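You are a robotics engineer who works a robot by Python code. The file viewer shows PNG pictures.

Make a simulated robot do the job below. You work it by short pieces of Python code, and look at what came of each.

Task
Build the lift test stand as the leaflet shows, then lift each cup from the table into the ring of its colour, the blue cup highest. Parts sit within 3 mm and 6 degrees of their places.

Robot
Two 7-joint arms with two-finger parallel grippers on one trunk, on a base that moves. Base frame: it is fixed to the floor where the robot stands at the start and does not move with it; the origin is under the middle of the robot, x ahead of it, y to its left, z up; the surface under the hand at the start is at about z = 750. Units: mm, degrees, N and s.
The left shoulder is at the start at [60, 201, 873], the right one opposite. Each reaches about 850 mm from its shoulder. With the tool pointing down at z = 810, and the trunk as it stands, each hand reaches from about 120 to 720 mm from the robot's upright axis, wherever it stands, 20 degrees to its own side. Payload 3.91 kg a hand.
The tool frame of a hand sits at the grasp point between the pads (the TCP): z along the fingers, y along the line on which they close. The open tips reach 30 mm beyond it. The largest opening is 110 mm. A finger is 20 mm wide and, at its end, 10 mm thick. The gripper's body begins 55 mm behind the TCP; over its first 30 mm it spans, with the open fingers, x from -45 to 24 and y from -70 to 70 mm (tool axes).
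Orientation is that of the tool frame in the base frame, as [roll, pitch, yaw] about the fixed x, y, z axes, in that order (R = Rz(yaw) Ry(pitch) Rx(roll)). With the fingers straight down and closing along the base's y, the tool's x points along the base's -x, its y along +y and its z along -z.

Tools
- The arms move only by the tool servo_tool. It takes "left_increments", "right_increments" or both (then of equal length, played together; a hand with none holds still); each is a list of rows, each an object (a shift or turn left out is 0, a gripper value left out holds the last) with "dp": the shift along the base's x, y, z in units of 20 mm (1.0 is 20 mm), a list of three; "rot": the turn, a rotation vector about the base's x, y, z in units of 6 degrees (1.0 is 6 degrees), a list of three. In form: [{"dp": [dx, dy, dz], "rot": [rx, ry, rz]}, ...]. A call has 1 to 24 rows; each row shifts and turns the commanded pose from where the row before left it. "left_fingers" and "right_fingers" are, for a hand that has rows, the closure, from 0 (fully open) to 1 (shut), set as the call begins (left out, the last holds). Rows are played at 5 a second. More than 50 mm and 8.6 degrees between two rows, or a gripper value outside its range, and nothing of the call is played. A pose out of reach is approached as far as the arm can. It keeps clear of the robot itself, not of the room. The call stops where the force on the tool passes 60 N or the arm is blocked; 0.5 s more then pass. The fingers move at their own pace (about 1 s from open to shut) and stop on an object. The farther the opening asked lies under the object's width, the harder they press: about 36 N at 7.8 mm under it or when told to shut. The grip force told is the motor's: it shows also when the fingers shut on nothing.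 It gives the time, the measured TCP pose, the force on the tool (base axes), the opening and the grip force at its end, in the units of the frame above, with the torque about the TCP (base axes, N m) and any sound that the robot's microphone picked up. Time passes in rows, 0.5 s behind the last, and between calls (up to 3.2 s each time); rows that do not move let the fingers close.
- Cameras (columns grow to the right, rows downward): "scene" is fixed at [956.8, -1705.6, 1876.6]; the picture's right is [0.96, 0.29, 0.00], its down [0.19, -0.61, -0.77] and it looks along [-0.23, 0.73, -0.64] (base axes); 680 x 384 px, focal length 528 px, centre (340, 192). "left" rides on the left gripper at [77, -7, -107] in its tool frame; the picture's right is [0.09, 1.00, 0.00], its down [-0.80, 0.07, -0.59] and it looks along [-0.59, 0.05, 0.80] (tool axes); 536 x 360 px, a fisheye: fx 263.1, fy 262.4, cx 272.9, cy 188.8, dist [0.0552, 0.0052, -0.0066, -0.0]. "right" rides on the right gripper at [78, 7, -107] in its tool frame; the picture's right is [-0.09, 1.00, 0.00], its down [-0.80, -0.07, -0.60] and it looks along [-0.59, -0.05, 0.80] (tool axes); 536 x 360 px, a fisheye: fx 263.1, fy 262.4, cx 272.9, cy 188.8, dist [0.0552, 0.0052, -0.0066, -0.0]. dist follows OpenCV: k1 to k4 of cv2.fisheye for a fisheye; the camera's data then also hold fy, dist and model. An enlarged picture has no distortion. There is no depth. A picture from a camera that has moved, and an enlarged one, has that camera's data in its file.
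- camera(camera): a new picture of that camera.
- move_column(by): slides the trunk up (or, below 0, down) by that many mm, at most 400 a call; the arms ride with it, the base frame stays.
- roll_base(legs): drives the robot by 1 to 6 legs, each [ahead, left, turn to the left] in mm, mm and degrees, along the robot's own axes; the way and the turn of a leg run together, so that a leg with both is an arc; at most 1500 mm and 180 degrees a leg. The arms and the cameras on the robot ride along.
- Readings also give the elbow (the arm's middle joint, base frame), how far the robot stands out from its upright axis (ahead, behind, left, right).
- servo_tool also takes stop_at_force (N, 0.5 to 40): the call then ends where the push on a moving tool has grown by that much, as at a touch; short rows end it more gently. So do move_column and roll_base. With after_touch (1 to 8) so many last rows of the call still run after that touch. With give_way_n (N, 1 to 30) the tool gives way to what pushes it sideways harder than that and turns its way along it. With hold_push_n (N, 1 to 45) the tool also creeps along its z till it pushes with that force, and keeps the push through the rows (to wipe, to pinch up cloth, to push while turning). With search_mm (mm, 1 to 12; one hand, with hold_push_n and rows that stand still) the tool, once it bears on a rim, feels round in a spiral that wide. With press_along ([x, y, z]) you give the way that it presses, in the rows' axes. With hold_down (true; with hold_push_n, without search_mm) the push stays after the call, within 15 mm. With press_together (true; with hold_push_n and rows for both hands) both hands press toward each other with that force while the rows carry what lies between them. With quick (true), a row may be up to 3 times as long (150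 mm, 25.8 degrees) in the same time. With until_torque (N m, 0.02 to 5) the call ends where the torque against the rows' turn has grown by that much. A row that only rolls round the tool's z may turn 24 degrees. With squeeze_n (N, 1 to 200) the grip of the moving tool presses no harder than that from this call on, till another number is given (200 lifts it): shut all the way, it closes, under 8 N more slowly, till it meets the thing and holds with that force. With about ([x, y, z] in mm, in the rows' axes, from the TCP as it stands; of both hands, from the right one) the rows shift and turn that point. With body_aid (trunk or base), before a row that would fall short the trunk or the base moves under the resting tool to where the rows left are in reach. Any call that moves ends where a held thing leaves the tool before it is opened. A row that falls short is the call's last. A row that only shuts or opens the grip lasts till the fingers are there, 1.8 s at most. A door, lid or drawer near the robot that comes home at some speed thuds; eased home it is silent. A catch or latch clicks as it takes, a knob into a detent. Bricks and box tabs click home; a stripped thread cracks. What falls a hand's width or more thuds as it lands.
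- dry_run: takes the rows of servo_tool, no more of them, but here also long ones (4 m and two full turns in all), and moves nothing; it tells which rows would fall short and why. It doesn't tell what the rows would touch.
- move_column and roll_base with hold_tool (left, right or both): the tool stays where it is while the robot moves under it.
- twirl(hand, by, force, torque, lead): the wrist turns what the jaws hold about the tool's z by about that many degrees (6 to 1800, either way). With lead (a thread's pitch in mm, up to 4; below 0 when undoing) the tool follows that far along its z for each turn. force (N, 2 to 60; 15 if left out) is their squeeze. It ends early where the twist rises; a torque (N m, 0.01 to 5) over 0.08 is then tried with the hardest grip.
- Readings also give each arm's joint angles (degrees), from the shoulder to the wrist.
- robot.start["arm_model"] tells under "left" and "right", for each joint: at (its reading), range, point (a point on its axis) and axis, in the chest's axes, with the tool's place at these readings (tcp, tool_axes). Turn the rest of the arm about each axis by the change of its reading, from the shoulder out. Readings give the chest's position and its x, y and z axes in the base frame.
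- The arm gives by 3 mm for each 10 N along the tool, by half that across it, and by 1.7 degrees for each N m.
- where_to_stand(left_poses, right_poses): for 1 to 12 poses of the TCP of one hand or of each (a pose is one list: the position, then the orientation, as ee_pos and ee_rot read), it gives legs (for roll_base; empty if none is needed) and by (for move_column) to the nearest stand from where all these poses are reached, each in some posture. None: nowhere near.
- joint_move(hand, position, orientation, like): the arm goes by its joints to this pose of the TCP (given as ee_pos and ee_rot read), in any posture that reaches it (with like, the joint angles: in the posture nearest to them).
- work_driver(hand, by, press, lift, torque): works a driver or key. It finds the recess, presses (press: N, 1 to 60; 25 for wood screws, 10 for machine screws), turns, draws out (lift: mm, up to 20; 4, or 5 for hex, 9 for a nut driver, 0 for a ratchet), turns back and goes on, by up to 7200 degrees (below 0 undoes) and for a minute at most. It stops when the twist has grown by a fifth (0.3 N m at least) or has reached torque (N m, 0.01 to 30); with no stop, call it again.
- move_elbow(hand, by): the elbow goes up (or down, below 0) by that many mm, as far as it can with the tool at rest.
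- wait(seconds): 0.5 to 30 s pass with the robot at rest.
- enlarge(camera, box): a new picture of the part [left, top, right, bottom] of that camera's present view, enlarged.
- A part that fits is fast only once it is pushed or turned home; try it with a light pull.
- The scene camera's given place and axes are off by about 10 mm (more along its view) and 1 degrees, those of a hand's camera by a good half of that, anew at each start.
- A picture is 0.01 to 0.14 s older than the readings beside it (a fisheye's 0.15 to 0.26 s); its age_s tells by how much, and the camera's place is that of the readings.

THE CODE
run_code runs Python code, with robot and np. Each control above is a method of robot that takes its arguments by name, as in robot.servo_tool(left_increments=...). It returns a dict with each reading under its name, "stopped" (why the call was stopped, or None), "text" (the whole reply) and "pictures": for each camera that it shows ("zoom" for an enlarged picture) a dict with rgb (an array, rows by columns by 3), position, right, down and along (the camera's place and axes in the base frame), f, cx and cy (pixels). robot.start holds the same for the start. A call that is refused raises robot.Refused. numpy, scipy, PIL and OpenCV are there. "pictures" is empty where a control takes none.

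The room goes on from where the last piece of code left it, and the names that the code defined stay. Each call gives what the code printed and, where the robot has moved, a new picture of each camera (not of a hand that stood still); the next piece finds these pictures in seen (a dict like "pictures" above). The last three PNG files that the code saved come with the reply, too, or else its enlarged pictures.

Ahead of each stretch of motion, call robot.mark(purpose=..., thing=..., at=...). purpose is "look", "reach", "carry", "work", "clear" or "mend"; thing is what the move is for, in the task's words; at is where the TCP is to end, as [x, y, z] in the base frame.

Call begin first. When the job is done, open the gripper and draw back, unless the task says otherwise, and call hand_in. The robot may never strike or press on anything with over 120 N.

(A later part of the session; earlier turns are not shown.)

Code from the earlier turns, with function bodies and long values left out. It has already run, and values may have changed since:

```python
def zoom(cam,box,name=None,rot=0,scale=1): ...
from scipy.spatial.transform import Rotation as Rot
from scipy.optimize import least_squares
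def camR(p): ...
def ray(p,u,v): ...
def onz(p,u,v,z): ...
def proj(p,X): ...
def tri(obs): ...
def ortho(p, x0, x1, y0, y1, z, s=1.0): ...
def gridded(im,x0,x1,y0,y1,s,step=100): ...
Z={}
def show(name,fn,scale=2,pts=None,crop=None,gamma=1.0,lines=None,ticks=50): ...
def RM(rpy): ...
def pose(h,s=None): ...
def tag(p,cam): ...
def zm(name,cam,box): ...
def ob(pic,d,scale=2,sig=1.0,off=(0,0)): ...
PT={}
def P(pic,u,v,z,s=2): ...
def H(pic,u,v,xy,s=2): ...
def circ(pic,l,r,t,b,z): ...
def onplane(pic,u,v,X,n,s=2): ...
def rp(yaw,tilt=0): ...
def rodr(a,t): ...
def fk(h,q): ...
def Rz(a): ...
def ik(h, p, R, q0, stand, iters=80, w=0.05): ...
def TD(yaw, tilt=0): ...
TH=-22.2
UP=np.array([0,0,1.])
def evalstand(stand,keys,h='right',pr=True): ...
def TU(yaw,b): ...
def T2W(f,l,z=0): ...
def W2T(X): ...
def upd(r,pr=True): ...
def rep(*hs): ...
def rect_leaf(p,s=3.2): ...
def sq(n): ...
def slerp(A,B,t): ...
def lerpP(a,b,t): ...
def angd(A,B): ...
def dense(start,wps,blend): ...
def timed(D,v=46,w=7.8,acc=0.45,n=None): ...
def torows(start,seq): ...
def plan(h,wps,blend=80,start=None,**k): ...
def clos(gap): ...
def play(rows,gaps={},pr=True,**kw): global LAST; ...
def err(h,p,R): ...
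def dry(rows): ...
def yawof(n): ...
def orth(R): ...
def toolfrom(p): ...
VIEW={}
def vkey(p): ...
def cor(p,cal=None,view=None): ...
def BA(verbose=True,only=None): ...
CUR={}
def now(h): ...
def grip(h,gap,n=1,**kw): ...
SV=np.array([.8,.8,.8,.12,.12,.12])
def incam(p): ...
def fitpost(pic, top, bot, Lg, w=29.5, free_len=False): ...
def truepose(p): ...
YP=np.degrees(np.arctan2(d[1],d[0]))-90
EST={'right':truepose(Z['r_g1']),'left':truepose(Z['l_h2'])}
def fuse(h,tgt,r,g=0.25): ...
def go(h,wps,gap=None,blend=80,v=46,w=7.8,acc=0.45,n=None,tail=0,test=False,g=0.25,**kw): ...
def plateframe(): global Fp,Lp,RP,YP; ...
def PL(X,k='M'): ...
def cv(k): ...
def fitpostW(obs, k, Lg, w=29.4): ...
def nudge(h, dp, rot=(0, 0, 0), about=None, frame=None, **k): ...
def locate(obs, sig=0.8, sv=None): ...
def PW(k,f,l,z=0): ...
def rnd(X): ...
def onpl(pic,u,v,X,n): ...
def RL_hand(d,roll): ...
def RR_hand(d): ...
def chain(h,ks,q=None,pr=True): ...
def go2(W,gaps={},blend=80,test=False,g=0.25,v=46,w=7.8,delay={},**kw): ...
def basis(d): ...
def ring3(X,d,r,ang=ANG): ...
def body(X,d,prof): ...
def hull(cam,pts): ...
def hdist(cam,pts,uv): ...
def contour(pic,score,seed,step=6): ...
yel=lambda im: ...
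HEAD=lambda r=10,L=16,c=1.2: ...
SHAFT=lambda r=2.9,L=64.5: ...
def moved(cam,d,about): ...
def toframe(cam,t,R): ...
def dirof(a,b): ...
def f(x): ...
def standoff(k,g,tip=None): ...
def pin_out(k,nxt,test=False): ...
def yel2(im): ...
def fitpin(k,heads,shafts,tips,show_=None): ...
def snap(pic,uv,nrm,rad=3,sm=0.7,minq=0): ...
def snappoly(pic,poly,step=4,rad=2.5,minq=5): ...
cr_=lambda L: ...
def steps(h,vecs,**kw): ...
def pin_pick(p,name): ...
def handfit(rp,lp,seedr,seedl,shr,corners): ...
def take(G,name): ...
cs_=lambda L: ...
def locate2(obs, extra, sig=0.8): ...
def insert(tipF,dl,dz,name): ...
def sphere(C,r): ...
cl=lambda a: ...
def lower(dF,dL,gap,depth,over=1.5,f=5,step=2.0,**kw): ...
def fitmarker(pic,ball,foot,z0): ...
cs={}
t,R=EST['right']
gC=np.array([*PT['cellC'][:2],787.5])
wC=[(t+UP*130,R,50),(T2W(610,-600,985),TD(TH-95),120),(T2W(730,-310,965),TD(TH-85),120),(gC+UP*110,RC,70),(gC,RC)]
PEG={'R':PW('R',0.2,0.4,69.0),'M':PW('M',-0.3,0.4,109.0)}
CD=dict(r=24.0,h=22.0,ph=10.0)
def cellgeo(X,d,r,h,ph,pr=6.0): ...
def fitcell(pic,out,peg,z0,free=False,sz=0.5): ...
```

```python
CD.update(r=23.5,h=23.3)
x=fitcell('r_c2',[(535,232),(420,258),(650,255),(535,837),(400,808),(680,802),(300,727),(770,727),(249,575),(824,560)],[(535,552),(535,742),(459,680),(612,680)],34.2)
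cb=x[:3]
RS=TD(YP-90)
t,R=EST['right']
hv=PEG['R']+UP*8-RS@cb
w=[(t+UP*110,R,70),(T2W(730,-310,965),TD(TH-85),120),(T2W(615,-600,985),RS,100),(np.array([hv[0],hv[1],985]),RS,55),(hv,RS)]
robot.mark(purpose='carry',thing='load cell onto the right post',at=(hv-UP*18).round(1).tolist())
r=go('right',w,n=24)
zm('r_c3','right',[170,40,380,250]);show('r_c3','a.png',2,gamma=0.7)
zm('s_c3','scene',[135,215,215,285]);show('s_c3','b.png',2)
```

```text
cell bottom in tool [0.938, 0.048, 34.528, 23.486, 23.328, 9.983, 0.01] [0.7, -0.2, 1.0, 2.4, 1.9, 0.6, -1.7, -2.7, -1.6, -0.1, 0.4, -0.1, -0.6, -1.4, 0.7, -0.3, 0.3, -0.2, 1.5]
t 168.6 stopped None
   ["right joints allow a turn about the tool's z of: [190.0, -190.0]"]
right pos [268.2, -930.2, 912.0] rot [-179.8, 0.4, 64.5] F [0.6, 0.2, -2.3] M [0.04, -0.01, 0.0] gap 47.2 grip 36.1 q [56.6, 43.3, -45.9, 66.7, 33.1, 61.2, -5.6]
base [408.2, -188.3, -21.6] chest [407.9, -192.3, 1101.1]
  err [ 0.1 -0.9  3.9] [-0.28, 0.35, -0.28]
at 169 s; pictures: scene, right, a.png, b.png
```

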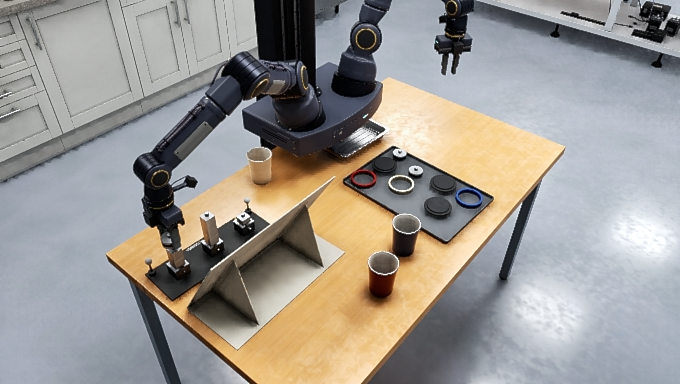

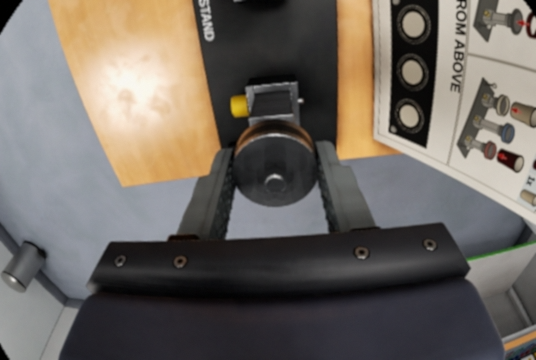

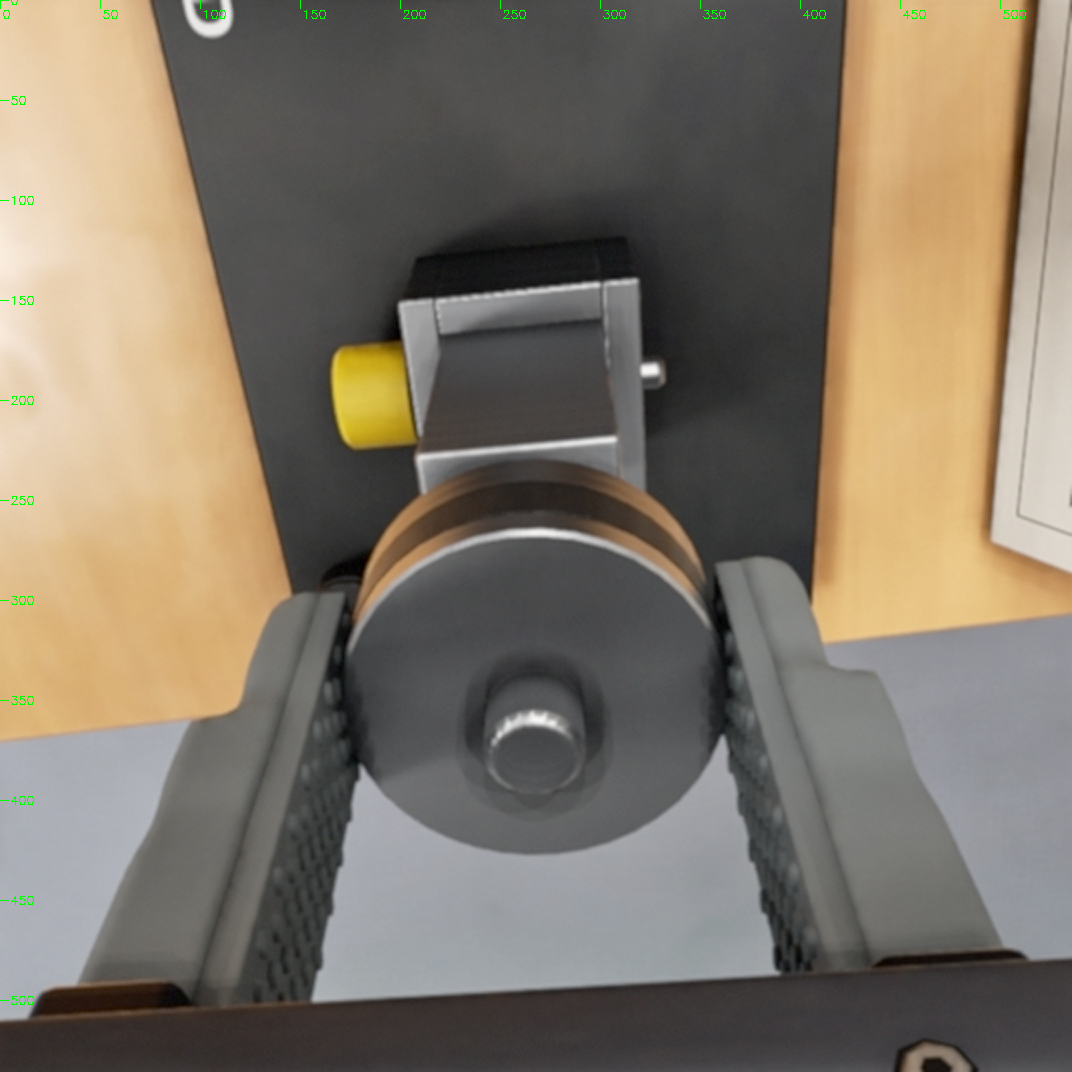

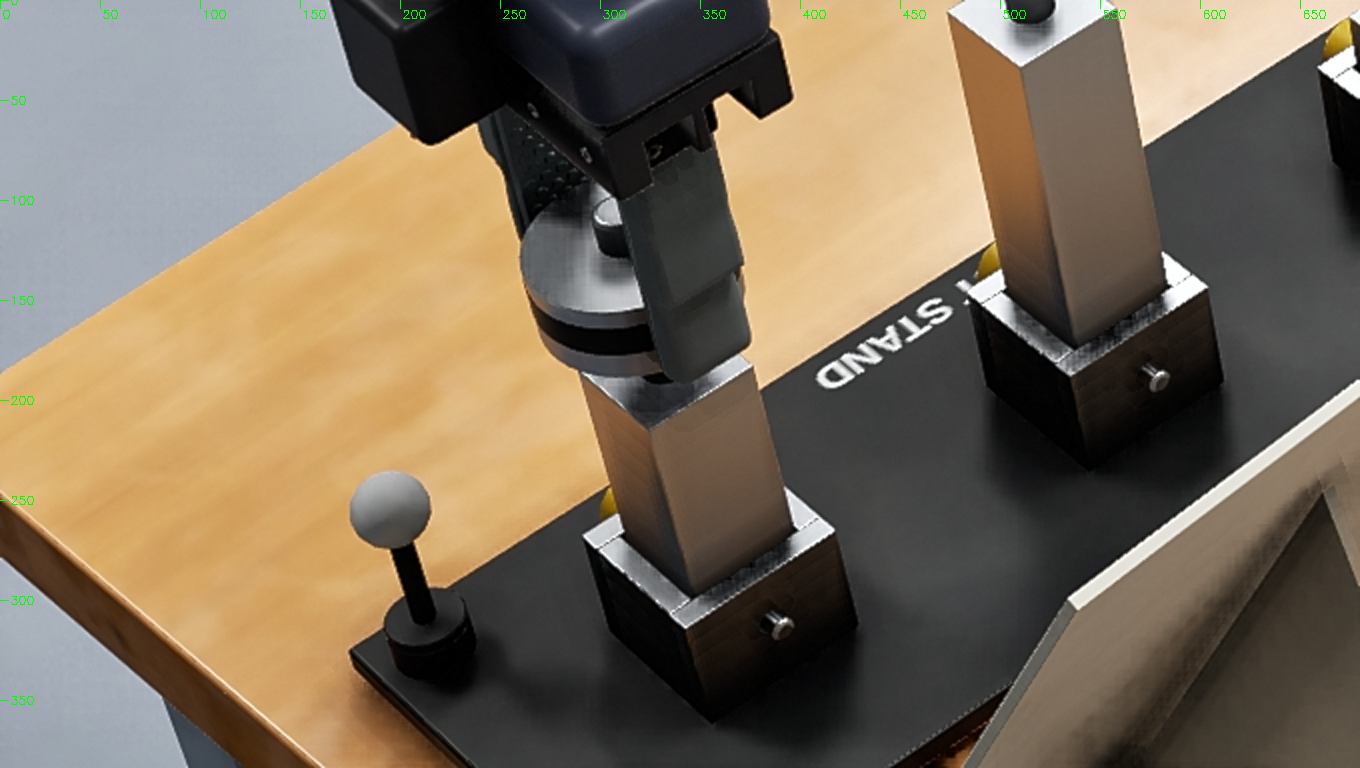

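```python
def joint(obs,sil,prof,x0,sx=(1.0,0.15,0.5),stilt=0.4,draw=True,circ=[]):
    # obs: hand picture points; sil: [(pic,profile index,pts in 2x px)]; circ: [(pic,height,radius,pts)]
    p0=Z[obs[0][0]];k=vkey(p0);t0,R0_=toolfrom(p0)
    def wp(x):
        R=Rot.from_rotvec(np.radians(x[3:6])).as_matrix()@R0_;t=t0+x[:3]
        d=np.array([np.sin(np.radians(x[9])),np.sin(np.radians(x[10])),-1.]);d/=np.linalg.norm(d)
        return t+R@x[6:9],R@d
    def cam(p,x): return cor(Z[p],None,{k:x[:6]}) if Z[p]['cam']!='scene' else cv(p)
    def f(x):
        X,d=wp(x);o=[(proj(cam(p,x),PT[Y] if isinstance(Y,str) else Y)[0]-(u/2,v/2))/0.8 for p,Y,u,v in obs]
        o+=[hdist(cam(p,x),body(X,d,prof[i]),np.array(q,float)/2)/0.8 for p,i,q in sil]
        o+=[hdist(cam(p,x),ring3(X+d*h,d,r),np.array(q,float)/2)/0.8 for p,h,r,q in circ]
        return np.concatenate(o+[x[:6]/SV,(x[6:9]-x0)/sx,x[9:11]/[stilt,0.3]])
    s=least_squares(f,np.r_[np.zeros(6),x0,0,0]);x=s.x;VIEW[k]=x[:6];X,d=wp(x)
    print('view',np.round(x[:6],2).tolist(),'in tool',np.round(x[6:],2).tolist(),'\nres',np.round(s.fun,1).tolist())
    if draw:
        pics=[]
        for p in [q[0] for q in obs]+[q[0] for q in sil]+[q[0] for q in circ]:
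            if p not in pics: pics.append(p)
        for p,fn in zip(pics,('a.png','b.png','c.png')):
            show(p,fn,2,gamma=0.6,lines=[cl(hull(cam(p,x),body(X,d,pr))[1]) for pr in prof]+[cl(proj(cam(p,x),ring3(X+d*h,d,r))) for q,h,r,_ in circ if q==p],pts=[proj(cam(p,x),PT[Y] if isinstance(Y,str) else Y)[0] for q,Y,u,v in obs if q==p])
    return truepose(p0),x[6:9],X,d
r_,h_=23.5,23.3
CP=[[(0,r_-.6),(.6,r_),(h_-.7,r_),(h_,r_-.7)],[(h_,6),(h_+9,6),(h_+10,5)]]
tp,cb,X,d=joint([('r_c3',PW('R',-22,22),399,302),('r_c3',PW('R',22,22),639,279),('r_c3','Rfl',417,454),('r_c3','Rbl',617,435)],
 [('r_c3',0,[(535,461),(535,855),(420,815),(650,815),(347,680),(724,680)]),('r_c3',1,[(535,794),(485,745),(585,745)]),('s_c3',0,[(520,262),(527,308),(541,343),(565,364),(600,375),(535,222)]),('s_c3',1,[(593,216),(603,251)])],CP,cb)
print(((X-PEG['R'])@RP).round(2),(np.degrees(d@RP)).round(2))
```

```text
view [1.24, 0.43, 1.01, 0.01, -0.04, -0.02] in tool [0.48, 0.03, 35.2, 0.29, 0.05] 
res [0.3, -0.2, -1.2, -0.3, 1.8, -0.6, 0.6, -0.5, -0.9, 1.4, -2.7, -2.4, -0.7, -0.1, 0.2, -0.4, -0.4, 0.8, 3.8, 1.6, -1.0, -2.0, -0.2, -1.4, -1.3, 1.6, 0.5, 1.3, 0.1, -0.3, -0.2, -0.5, -0.1, 1.3, 0.7, 0.2]
[ 0.8 -2.3 12.4] [ 0.2  0.3 57.3]
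at 169 s; pictures: a.png, b.png
```

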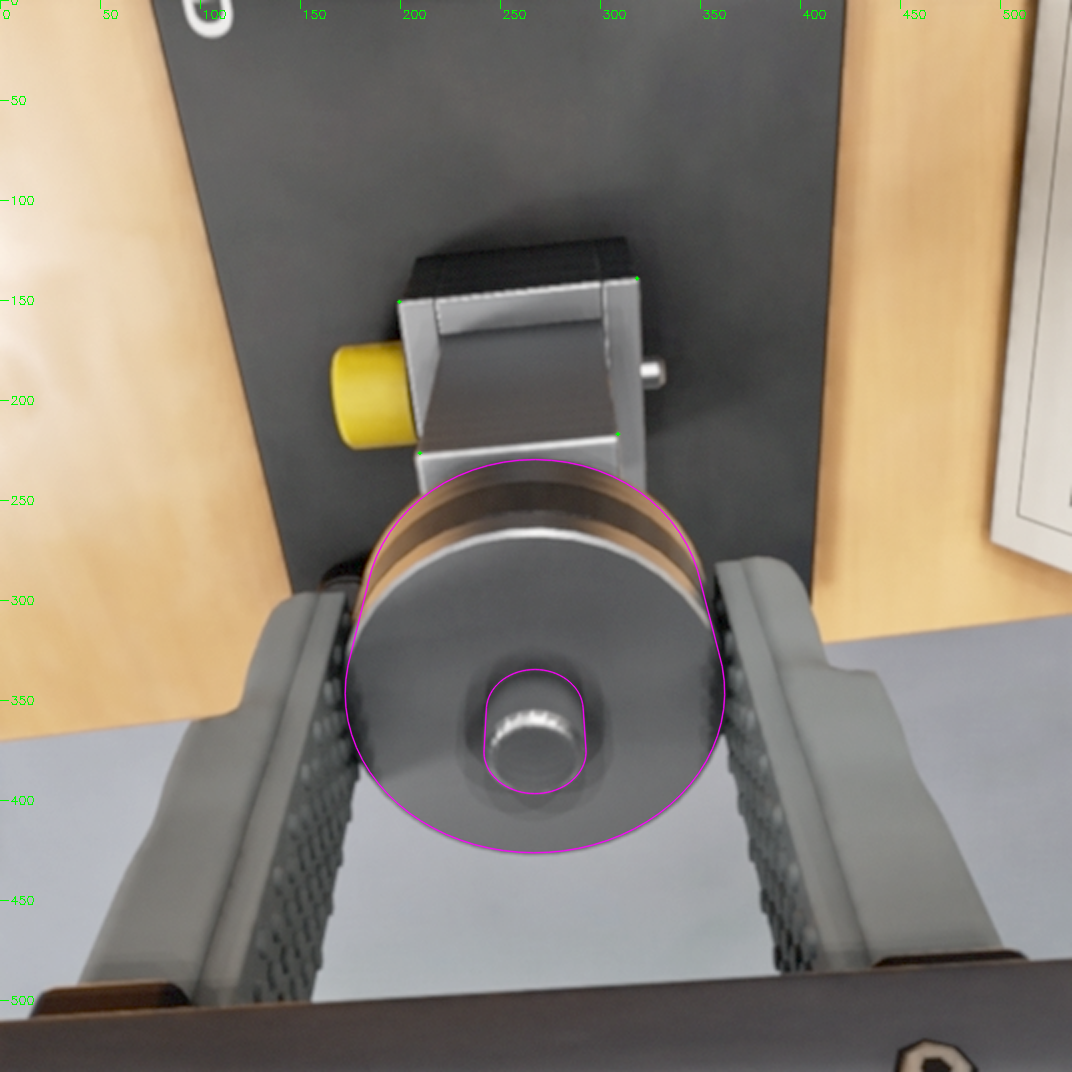

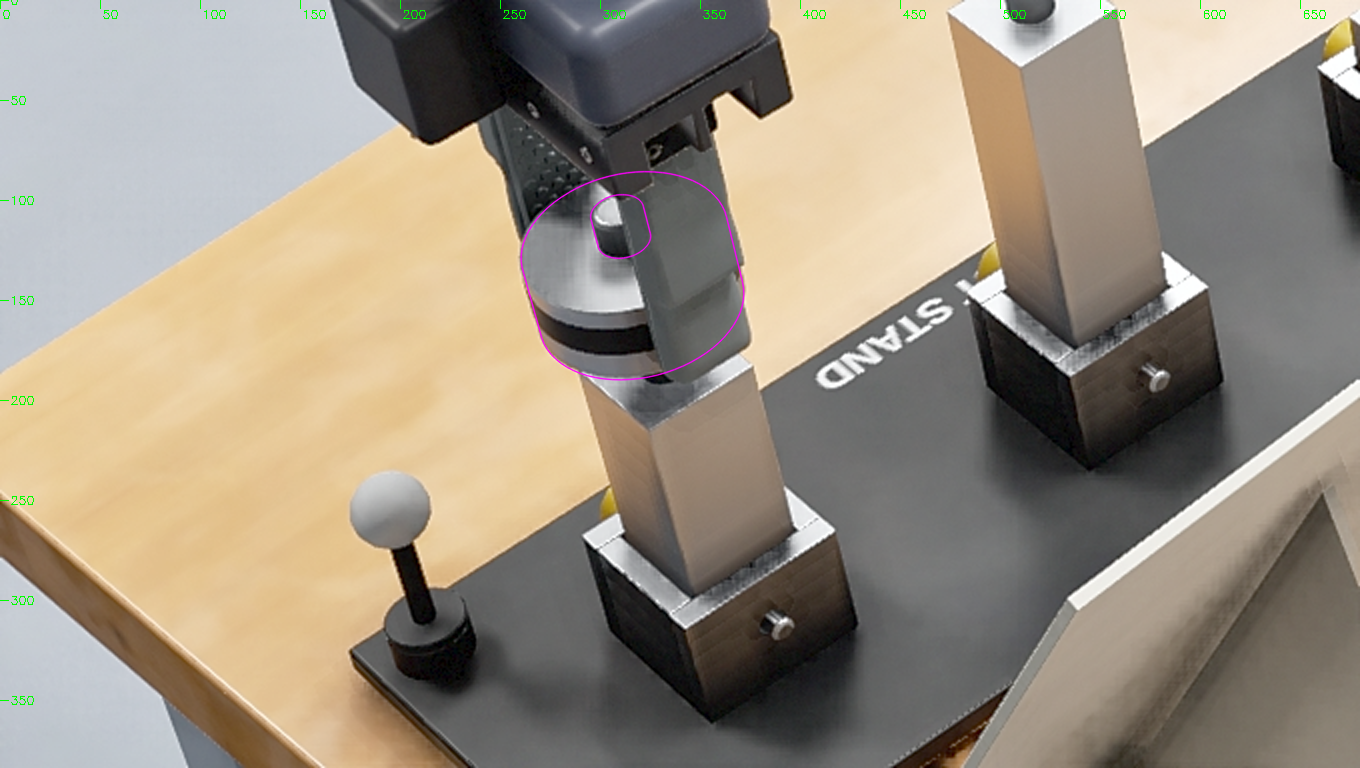

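```python
def cprof(r_,h_): return [[(0,r_-.8),(.8,r_),(h_-.8,r_),(h_,r_-.8)],[(h_,6),(h_+9,6),(h_+10,5)]]
O=[('r_c3',PW('R',-22,22),399,302),('r_c3',PW('R',22,22),639,279),('r_c3','Rfl',417,454),('r_c3','Rbl',617,435)]
S=[('r_c3',0,[(535,463),(535,855),(420,818),(650,818),(347,680),(724,680)]),('r_c3',1,[(535,794),(485,745),(585,745)]),('s_c3',0,[(520,262),(527,308),(543,342),(565,364),(600,375),(535,222),(745,290)]),('s_c3',1,[(593,216),(603,251)])]
for r_,h_ in ((23.5,22),(24,22),(23.7,22)):
    tp,cb2,X,d=joint(O,S,cprof(r_,h_),np.array([0.9,0,34.3]))
    print(r_,h_,((X-PEG['R'])@RP).round(2),(np.degrees(d@RP)).round(2))
```

```text
view [1.28, 0.29, 0.52, 0.03, 0.0, -0.01] in tool [0.48, 0.02, 33.88, 0.26, 0.08] 
res [0.0, -0.1, -1.1, -0.3, 1.4, -0.2, 0.5, -0.2, 0.7, 1.6, -1.0, -0.6, -0.7, -0.1, 0.1, -0.3, -0.4, 0.9, 3.6, 0.2, -0.0, -0.5, 0.7, 1.4, -1.1, -2.0, 1.6, 0.4, 0.7, 0.2, 0.0, -0.1, -0.4, 0.2, -0.8, 0.6, 0.3]
23.5 22 [ 0.8 -2.4 13.2] [ 0.3  0.3 57.3]
view [1.6, 0.72, 1.51, -0.04, 0.06, 0.0] in tool [0.15, 0.02, 34.64, 0.03, 0.03] 
res [0.3, 0.2, -1.5, 0.2, 1.6, 0.0, -0.0, 0.2, -1.3, 1.0, -1.9, -1.6, -2.4, -2.0, 0.7, -0.1, -0.3, -0.2, 2.6, -0.6, -0.7, -1.1, -0.4, -0.3, -1.1, -1.6, 2.0, 0.9, 1.9, -0.4, 0.5, 0.0, -0.8, 0.2, 0.7, 0.1, 0.1]
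24 22 [ 0.9 -2.2 13.5] [ 0.2  0.2 57.3]
view [1.41, 0.46, 0.92, -0.0, 0.02, -0.0] in tool [0.34, 0.03, 34.18, 0.17, 0.04] 
res [0.1, 0.0, -1.3, -0.1, 1.5, -0.1, 0.3, -0.0, -0.1, 1.4, -1.4, -1.0, -1.4, -0.8, 0.3, -0.3, -0.4, 0.5, 3.2, -0.1, -0.3, -0.8, 0.3, 0.7, -1.1, -1.8, 1.8, 0.6, 1.1, -0.0, 0.2, -0.0, -0.6, 0.2, -0.2, 0.4, 0.1]
23.7 22 [ 0.9 -2.3 13.3] [ 0.2  0.3 57.3]
at 169 s; pictures: a.png, b.png
```

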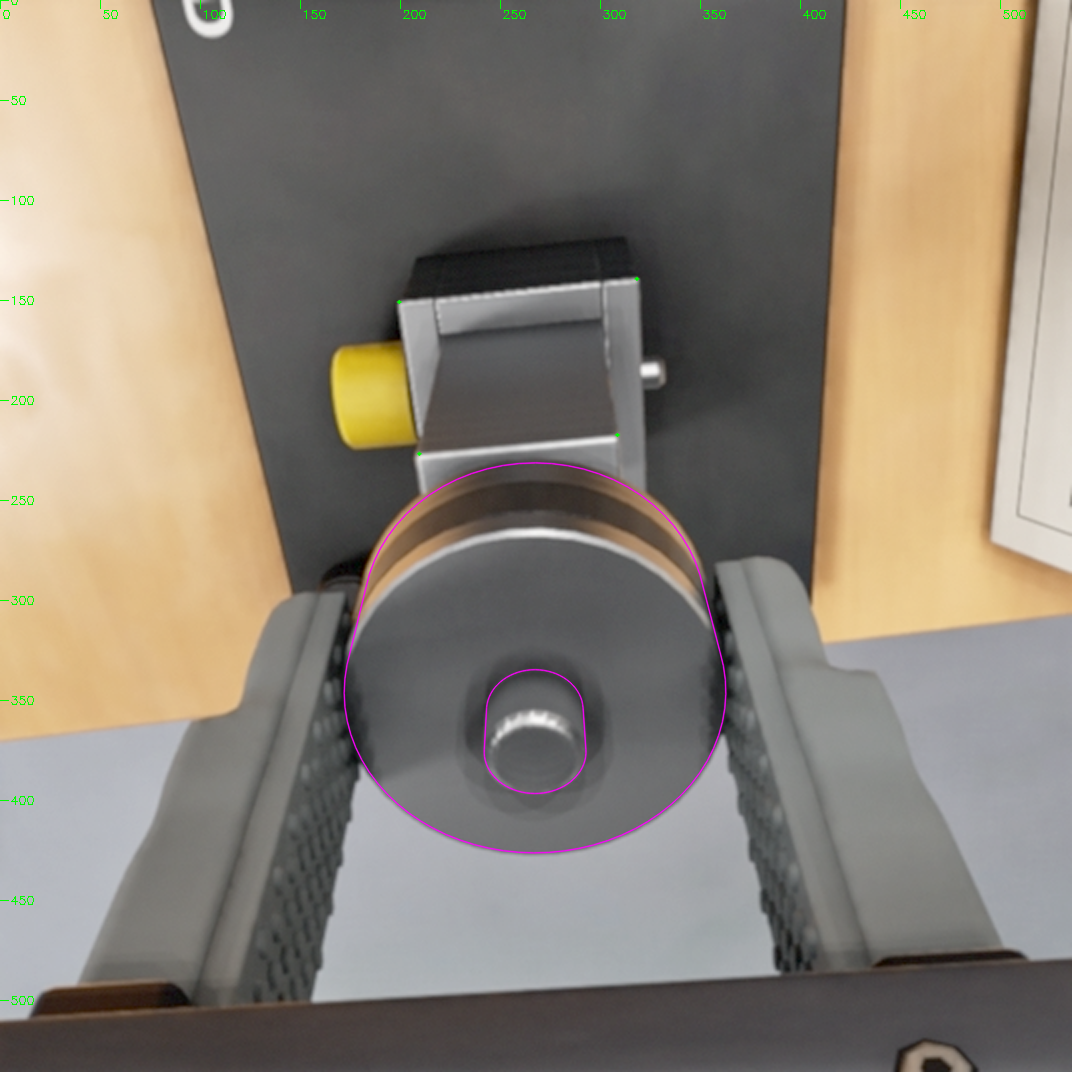

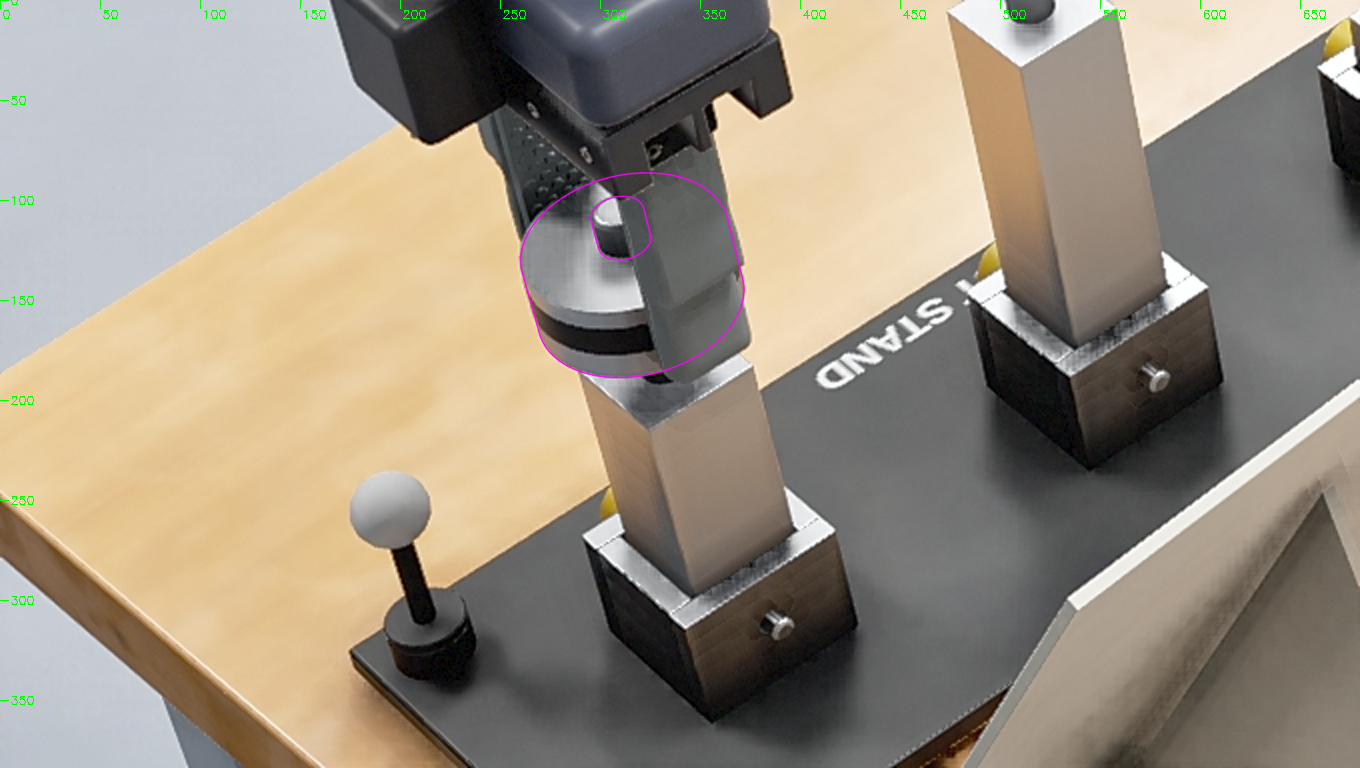

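```python
CP=cprof(23.6,22.2);cb=cb2;EST['right']=tp
r=lower(-0.85,2.4,13.2,10,over=2,f=6)
t,R=EST['right'];print(((t+R@cb-PEG['R'])@RP).round(2))
zm('r_c4','right',[170,40,380,250]);show('r_c4','a.png',2,gamma=0.7)
zm('s_c4','scene',[135,215,215,285]);show('s_c4','b.png',2)
```

```text
t 170.8 stopped stopped in row 8 (right hand): the force on the tool changed by as much as was asked; the commanded pose now lies on the row's line, as far along as the tool got
   ["right joints allow a turn about the tool's z of: [190.0, -200.0]", "stopped in row 8 (right hand): the force on the tool changed by as much as was asked; the commanded pose now lies on the row's line, as far along as the tool got"]
right pos [268.1, -927.3, 890.0] rot [-179.9, 0.4, 64.5] F [0.1, -1.1, -1.4] M [-0.04, -0.05, 0.02] gap 47.2 grip 36.3 q [56.7, 45.4, -46.3, 67.7, 35.4, 59.0, -7.0]
base [408.3, -188.3, -21.6] chest [408.8, -191.5, 1101.6]
  moved [ -1.9   3.5 -23.1] of [ -0.8   2.4 -25.2]
[-0.9  1.  -9.7]
at 171 s; pictures: scene, right, a.png, b.png
```

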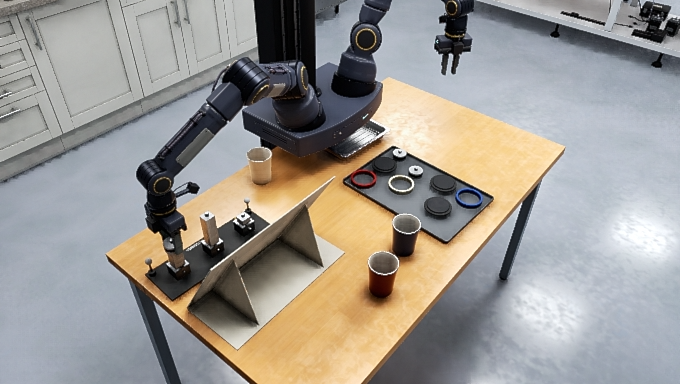

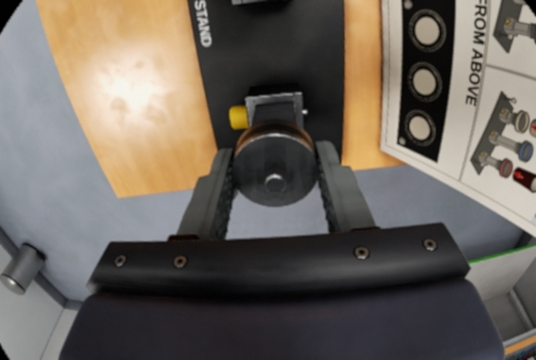

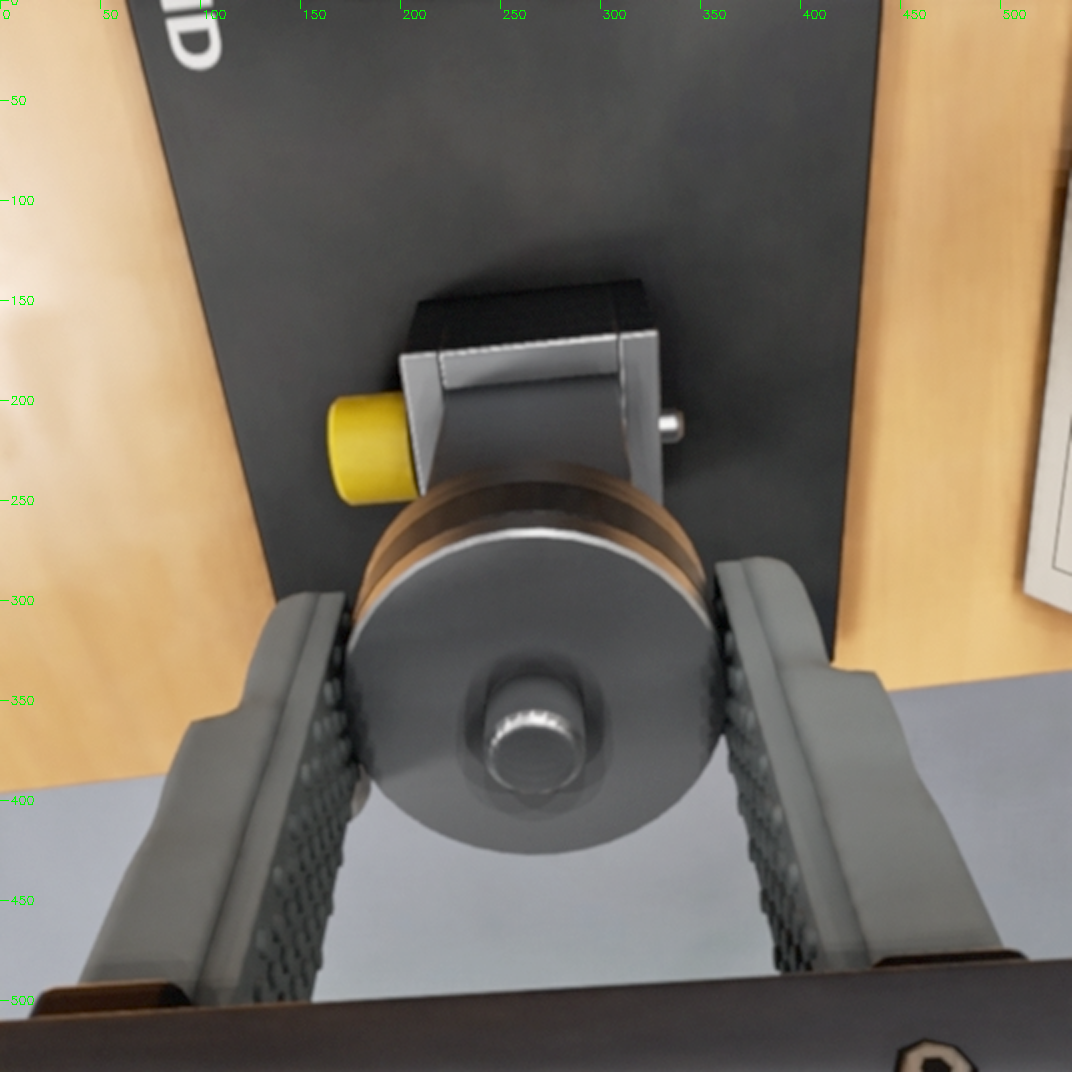

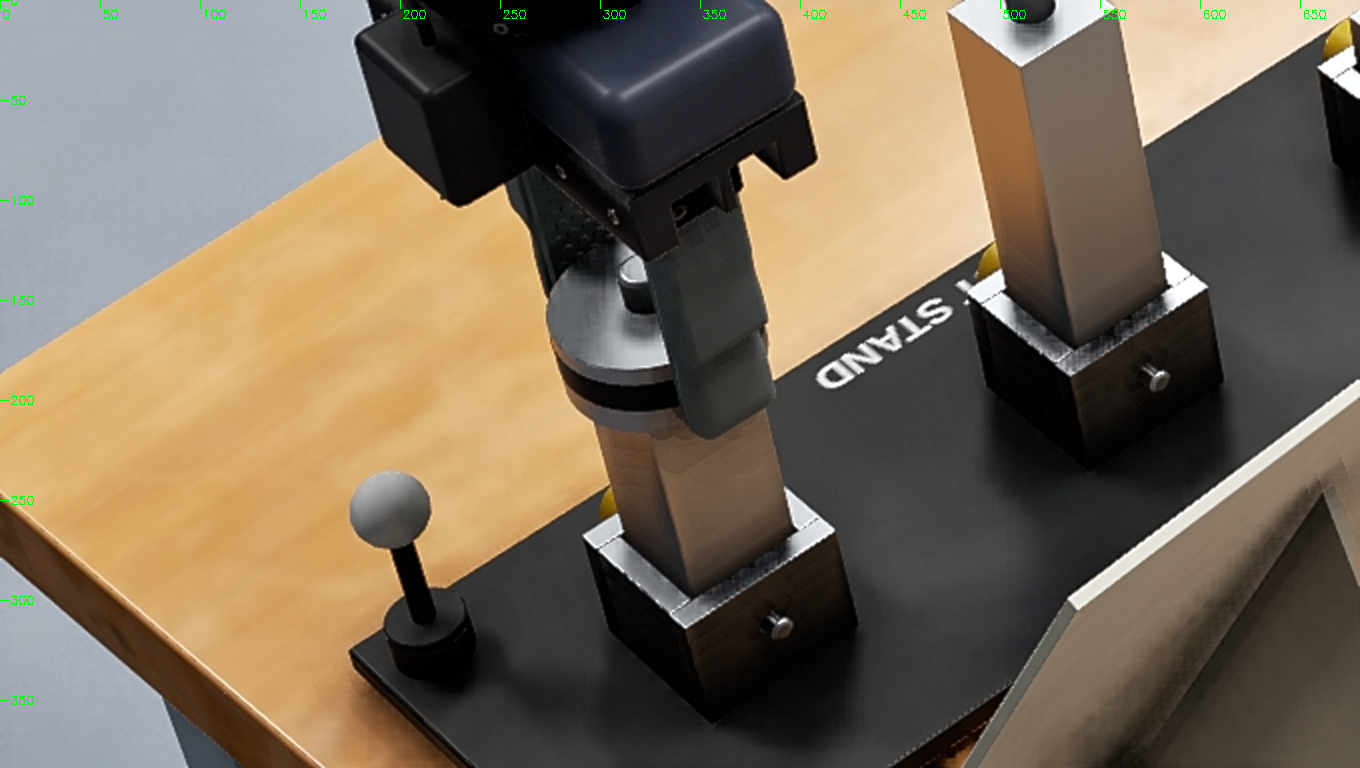

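```python
O=[('r_c4',PW('R',-22,22),400,354),('r_c4',PW('R',22,22),658,330)]
S=[('r_c4',0,[(535,463),(535,855),(420,818),(650,818),(347,680),(724,680)]),('r_c4',1,[(535,794),(485,745),(585,745)]),('s_c4',0,[(546,318),(553,362),(569,398),(590,420),(630,431),(560,279)]),('s_c4',1,[(619,272),(629,307)])]
tp,cb2,X,d=joint(O,S,CP,cb,sx=(.1,.1,.1),draw=False);print(((X-PEG['R'])@RP).round(2),(np.degrees(d@RP)).round(2))
CELL={'R':X}
EST['right']=tp
t,R=EST['right'];RB=TD(TH-75)
gB=np.array([*PT['cellB'][:2],787.5])
w=[(t+UP*85,R,45),(T2W(625,-590,985),TD(TH-90),110),(T2W(735,-300,960),TD(TH-82),120),(gB+UP*115,RB,70),(gB,RB)]
chain('right',[(str(i),q[0],q[1]) for i,q in enumerate(w)])
go('right',w,test=True,n=24)
```

```text
view [-0.37, 0.06, 0.78, -0.04, 0.04, 0.01] in tool [0.35, 0.03, 34.2, 0.38, 0.08] 
res [0.1, 0.3, -0.0, -0.1, 0.1, 1.2, -1.3, -1.1, -0.9, -0.5, 0.2, -0.2, -0.5, 0.5, 2.8, -0.0, 0.5, -0.3, 0.1, -1.8, -2.4, -0.5, 0.1, 1.0, -0.3, 0.3, 0.1, 0.1, 0.1, 0.2, 1.0, 0.3]
[-1.   0.6 -9.3] [ 0.2  0.5 57.3]
   right 0      err   0.0 margin  47 [ 56.  37. -45.  64.  27.  68.  -2.] elbow [ 626. -470. 1297.] wrist [ 599. -758. 1180.]
   right 1      err   0.0 margin  47 [ 26.  13. -52. 105.   7.  48.  11.] elbow [ 580. -363. 1399.] wrist [ 625. -590. 1190.]
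   right 2      err   0.0 margin  16 [-20.   9. -36. 136. -26.  35.  88.] elbow [ 558. -318. 1421.] wrist [ 735. -300. 1165.]
   right 3      err   0.0 margin  54 [-56.  59. -30.  98.  14.  40. 100.] elbow [ 671.  -51. 1347.] wrist [ 852.   34. 1108.]
   right 4      err   0.0 margin  42 [-52.  76. -29.  95.  28.  28.  90.] elbow [ 710.   -4. 1268.] wrist [852.  34. 993.]
24 rows: every row is in reach
at 171 s; pictures: scene
```

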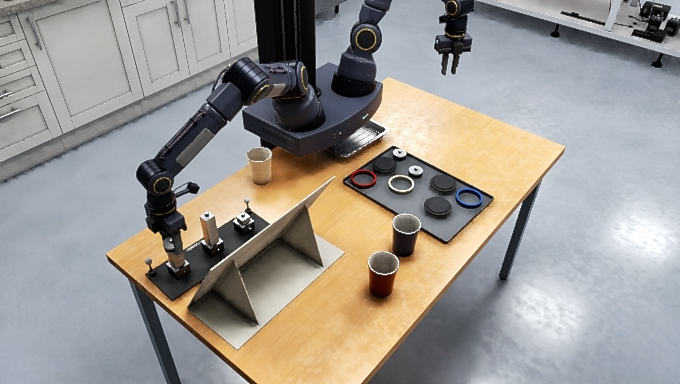

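```python
robot.mark(purpose='clear',thing='load cell',at=(t+UP*85).round(1).tolist())
grip('right',64)
robot.mark(purpose='reach',thing='second load cell',at=gB.round(1).tolist())
r=go('right',w,n=24)
zm('r_c5','right',[170,40,380,250]);show('r_c5','a.png',2,gamma=0.7)
zm('s_c5','scene',[135,205,215,285]);show('s_c5','b.png',2)
```

```text
t 171.6 stopped None
   ["right joints allow a turn about the tool's z of: [190.0, -200.0]"]
right pos [267.7, -926.3, 890.5] rot [-179.8, 0.3, 64.5] F [0.0, -0.4, -0.2] M [0.01, 0.02, 0.03] gap 64.2 grip 0.1 q [56.6, 45.3, -46.3, 68.1, 35.3, 58.9, -7.1]
base [408.2, -188.3, -21.6] chest [408.8, -191.4, 1101.6]
t 177.4 stopped None
   ["right joints allow a turn about the tool's z of: [110.0, -330.0]"]
right pos [801.3, -288.0, 786.7] rot [179.9, 0.2, 82.9] F [0.0, -0.6, -0.5] M [-0.03, -0.03, 0.0] gap 64.2 grip 0.0 q [-44.7, 72.5, -18.0, 95.6, 2.5, 25.1, 110.2]
base [408.2, -188.3, -21.6] chest [411.4, -189.8, 1100.9]
  err [-0.6  2.2 -0.8] [-0.21, -0.07, 0.1]
at 177 s; pictures: scene, right, a.png, b.png
```

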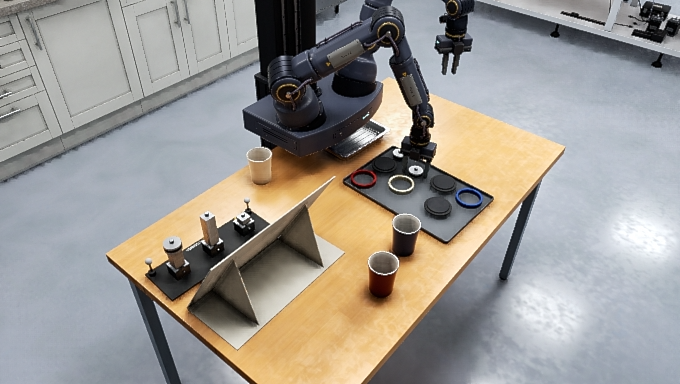

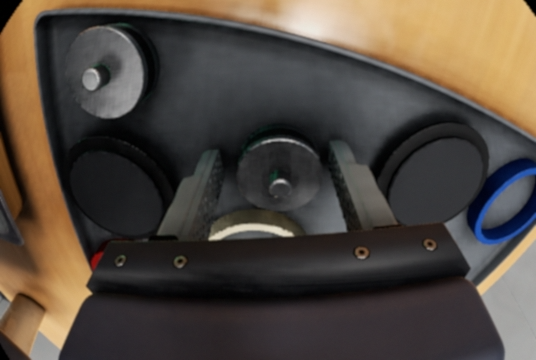

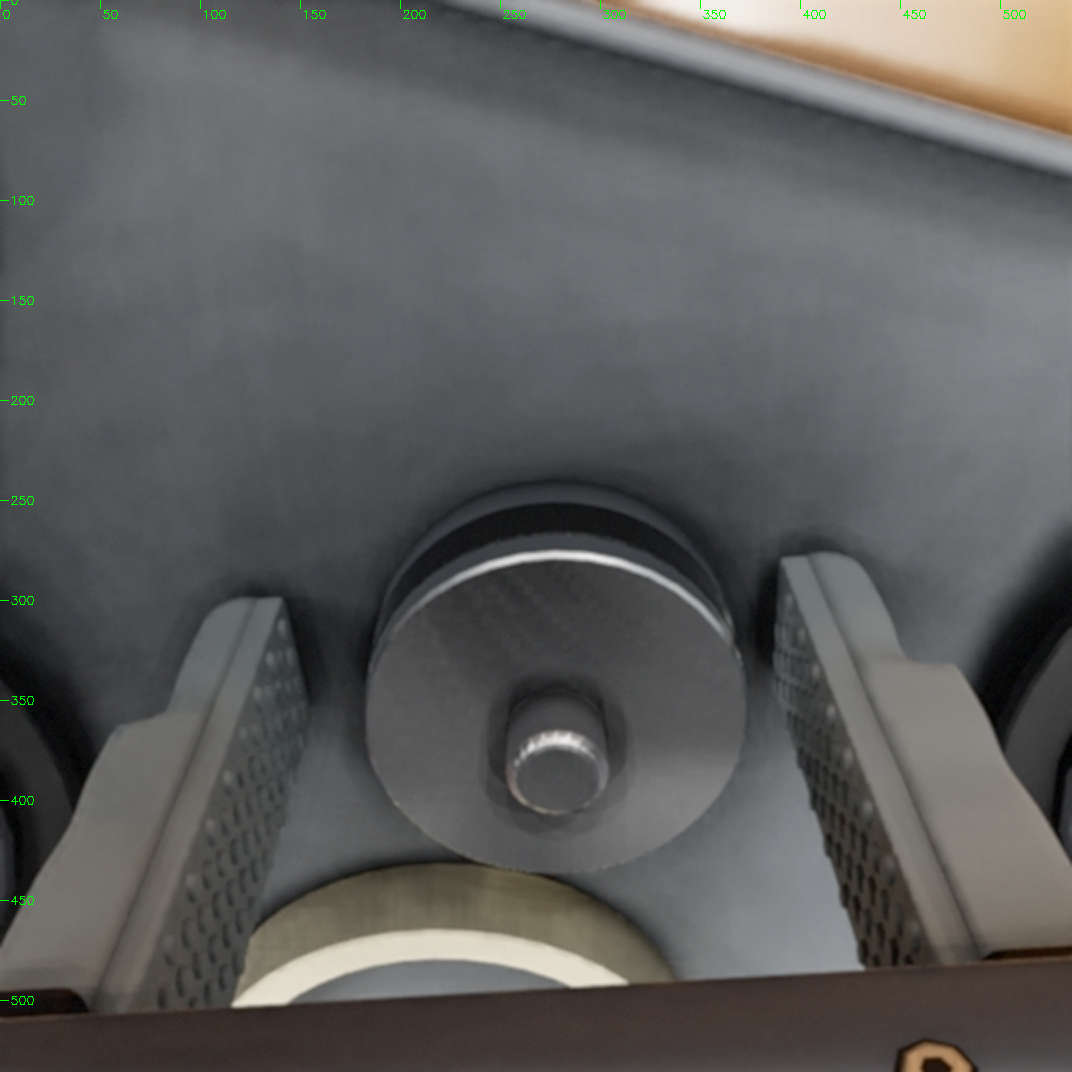

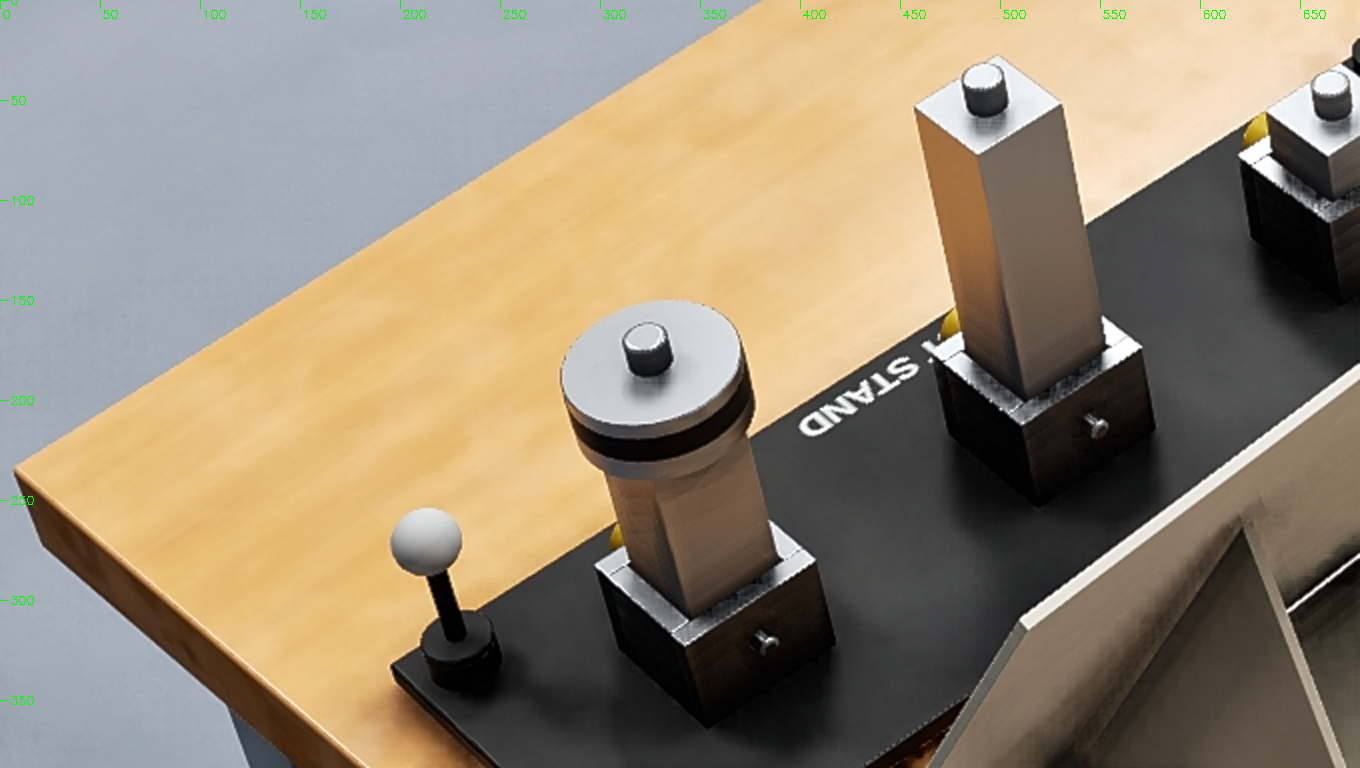

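```python
zm('r_pA','right',[50,110,200,260]);zm('r_pC','right',[365,105,505,245]);zm('r_cA','right',[50,5,180,135])
grip('right',0)
t,R=EST['right'];cb=np.array([-1.6,0,33.5])
hv=PEG['M']+UP*7-RS@cb
w=[(t+UP*115,R,70),(T2W(735,-300,965),TD(TH-84),120),(np.array([hv[0],hv[1],1005]),RS,50),(hv,RS)]
robot.mark(purpose='carry',thing='load cell onto the middle post',at=(hv-UP*17).round(1).tolist())
r=go('right',w)
zm('r_c6','right',[170,30,380,240]);show('r_c6','a.png',2,gamma=0.7)
zm('s_c6','scene',[170,190,250,260]);show('s_c6','b.png',2)
```

```text
t 178.7 stopped None
   ["right joints allow a turn about the tool's z of: [110.0, -330.0]"]
right pos [801.3, -287.7, 786.6] rot [-180.0, 0.3, 83.1] F [0.5, -0.6, -0.7] M [0.0, -0.03, 0.05] gap 47.4 grip 35.6 q [-44.8, 72.6, -18.0, 95.4, 2.6, 25.4, 110.3]
base [408.3, -188.3, -21.6] chest [411.4, -189.8, 1100.9]
t 183.5 stopped None
   ["right joints allow a turn about the tool's z of: [200.0, -190.0]"]
right pos [317.4, -821.3, 945.0] rot [180.0, 0.0, 65.1] F [0.3, -0.4, -1.6] M [0.0, 0.01, 0.01] gap 47.4 grip 35.8 q [35.2, 26.5, -56.2, 97.4, 26.9, 49.0, -5.9]
base [408.2, -188.3, -21.6] chest [408.8, -191.4, 1101.2]
  err [-0.4  1.4 -1. ] [-0.0, -0.0, 0.32]
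at 184 s; pictures: scene, right, a.png, b.png
```

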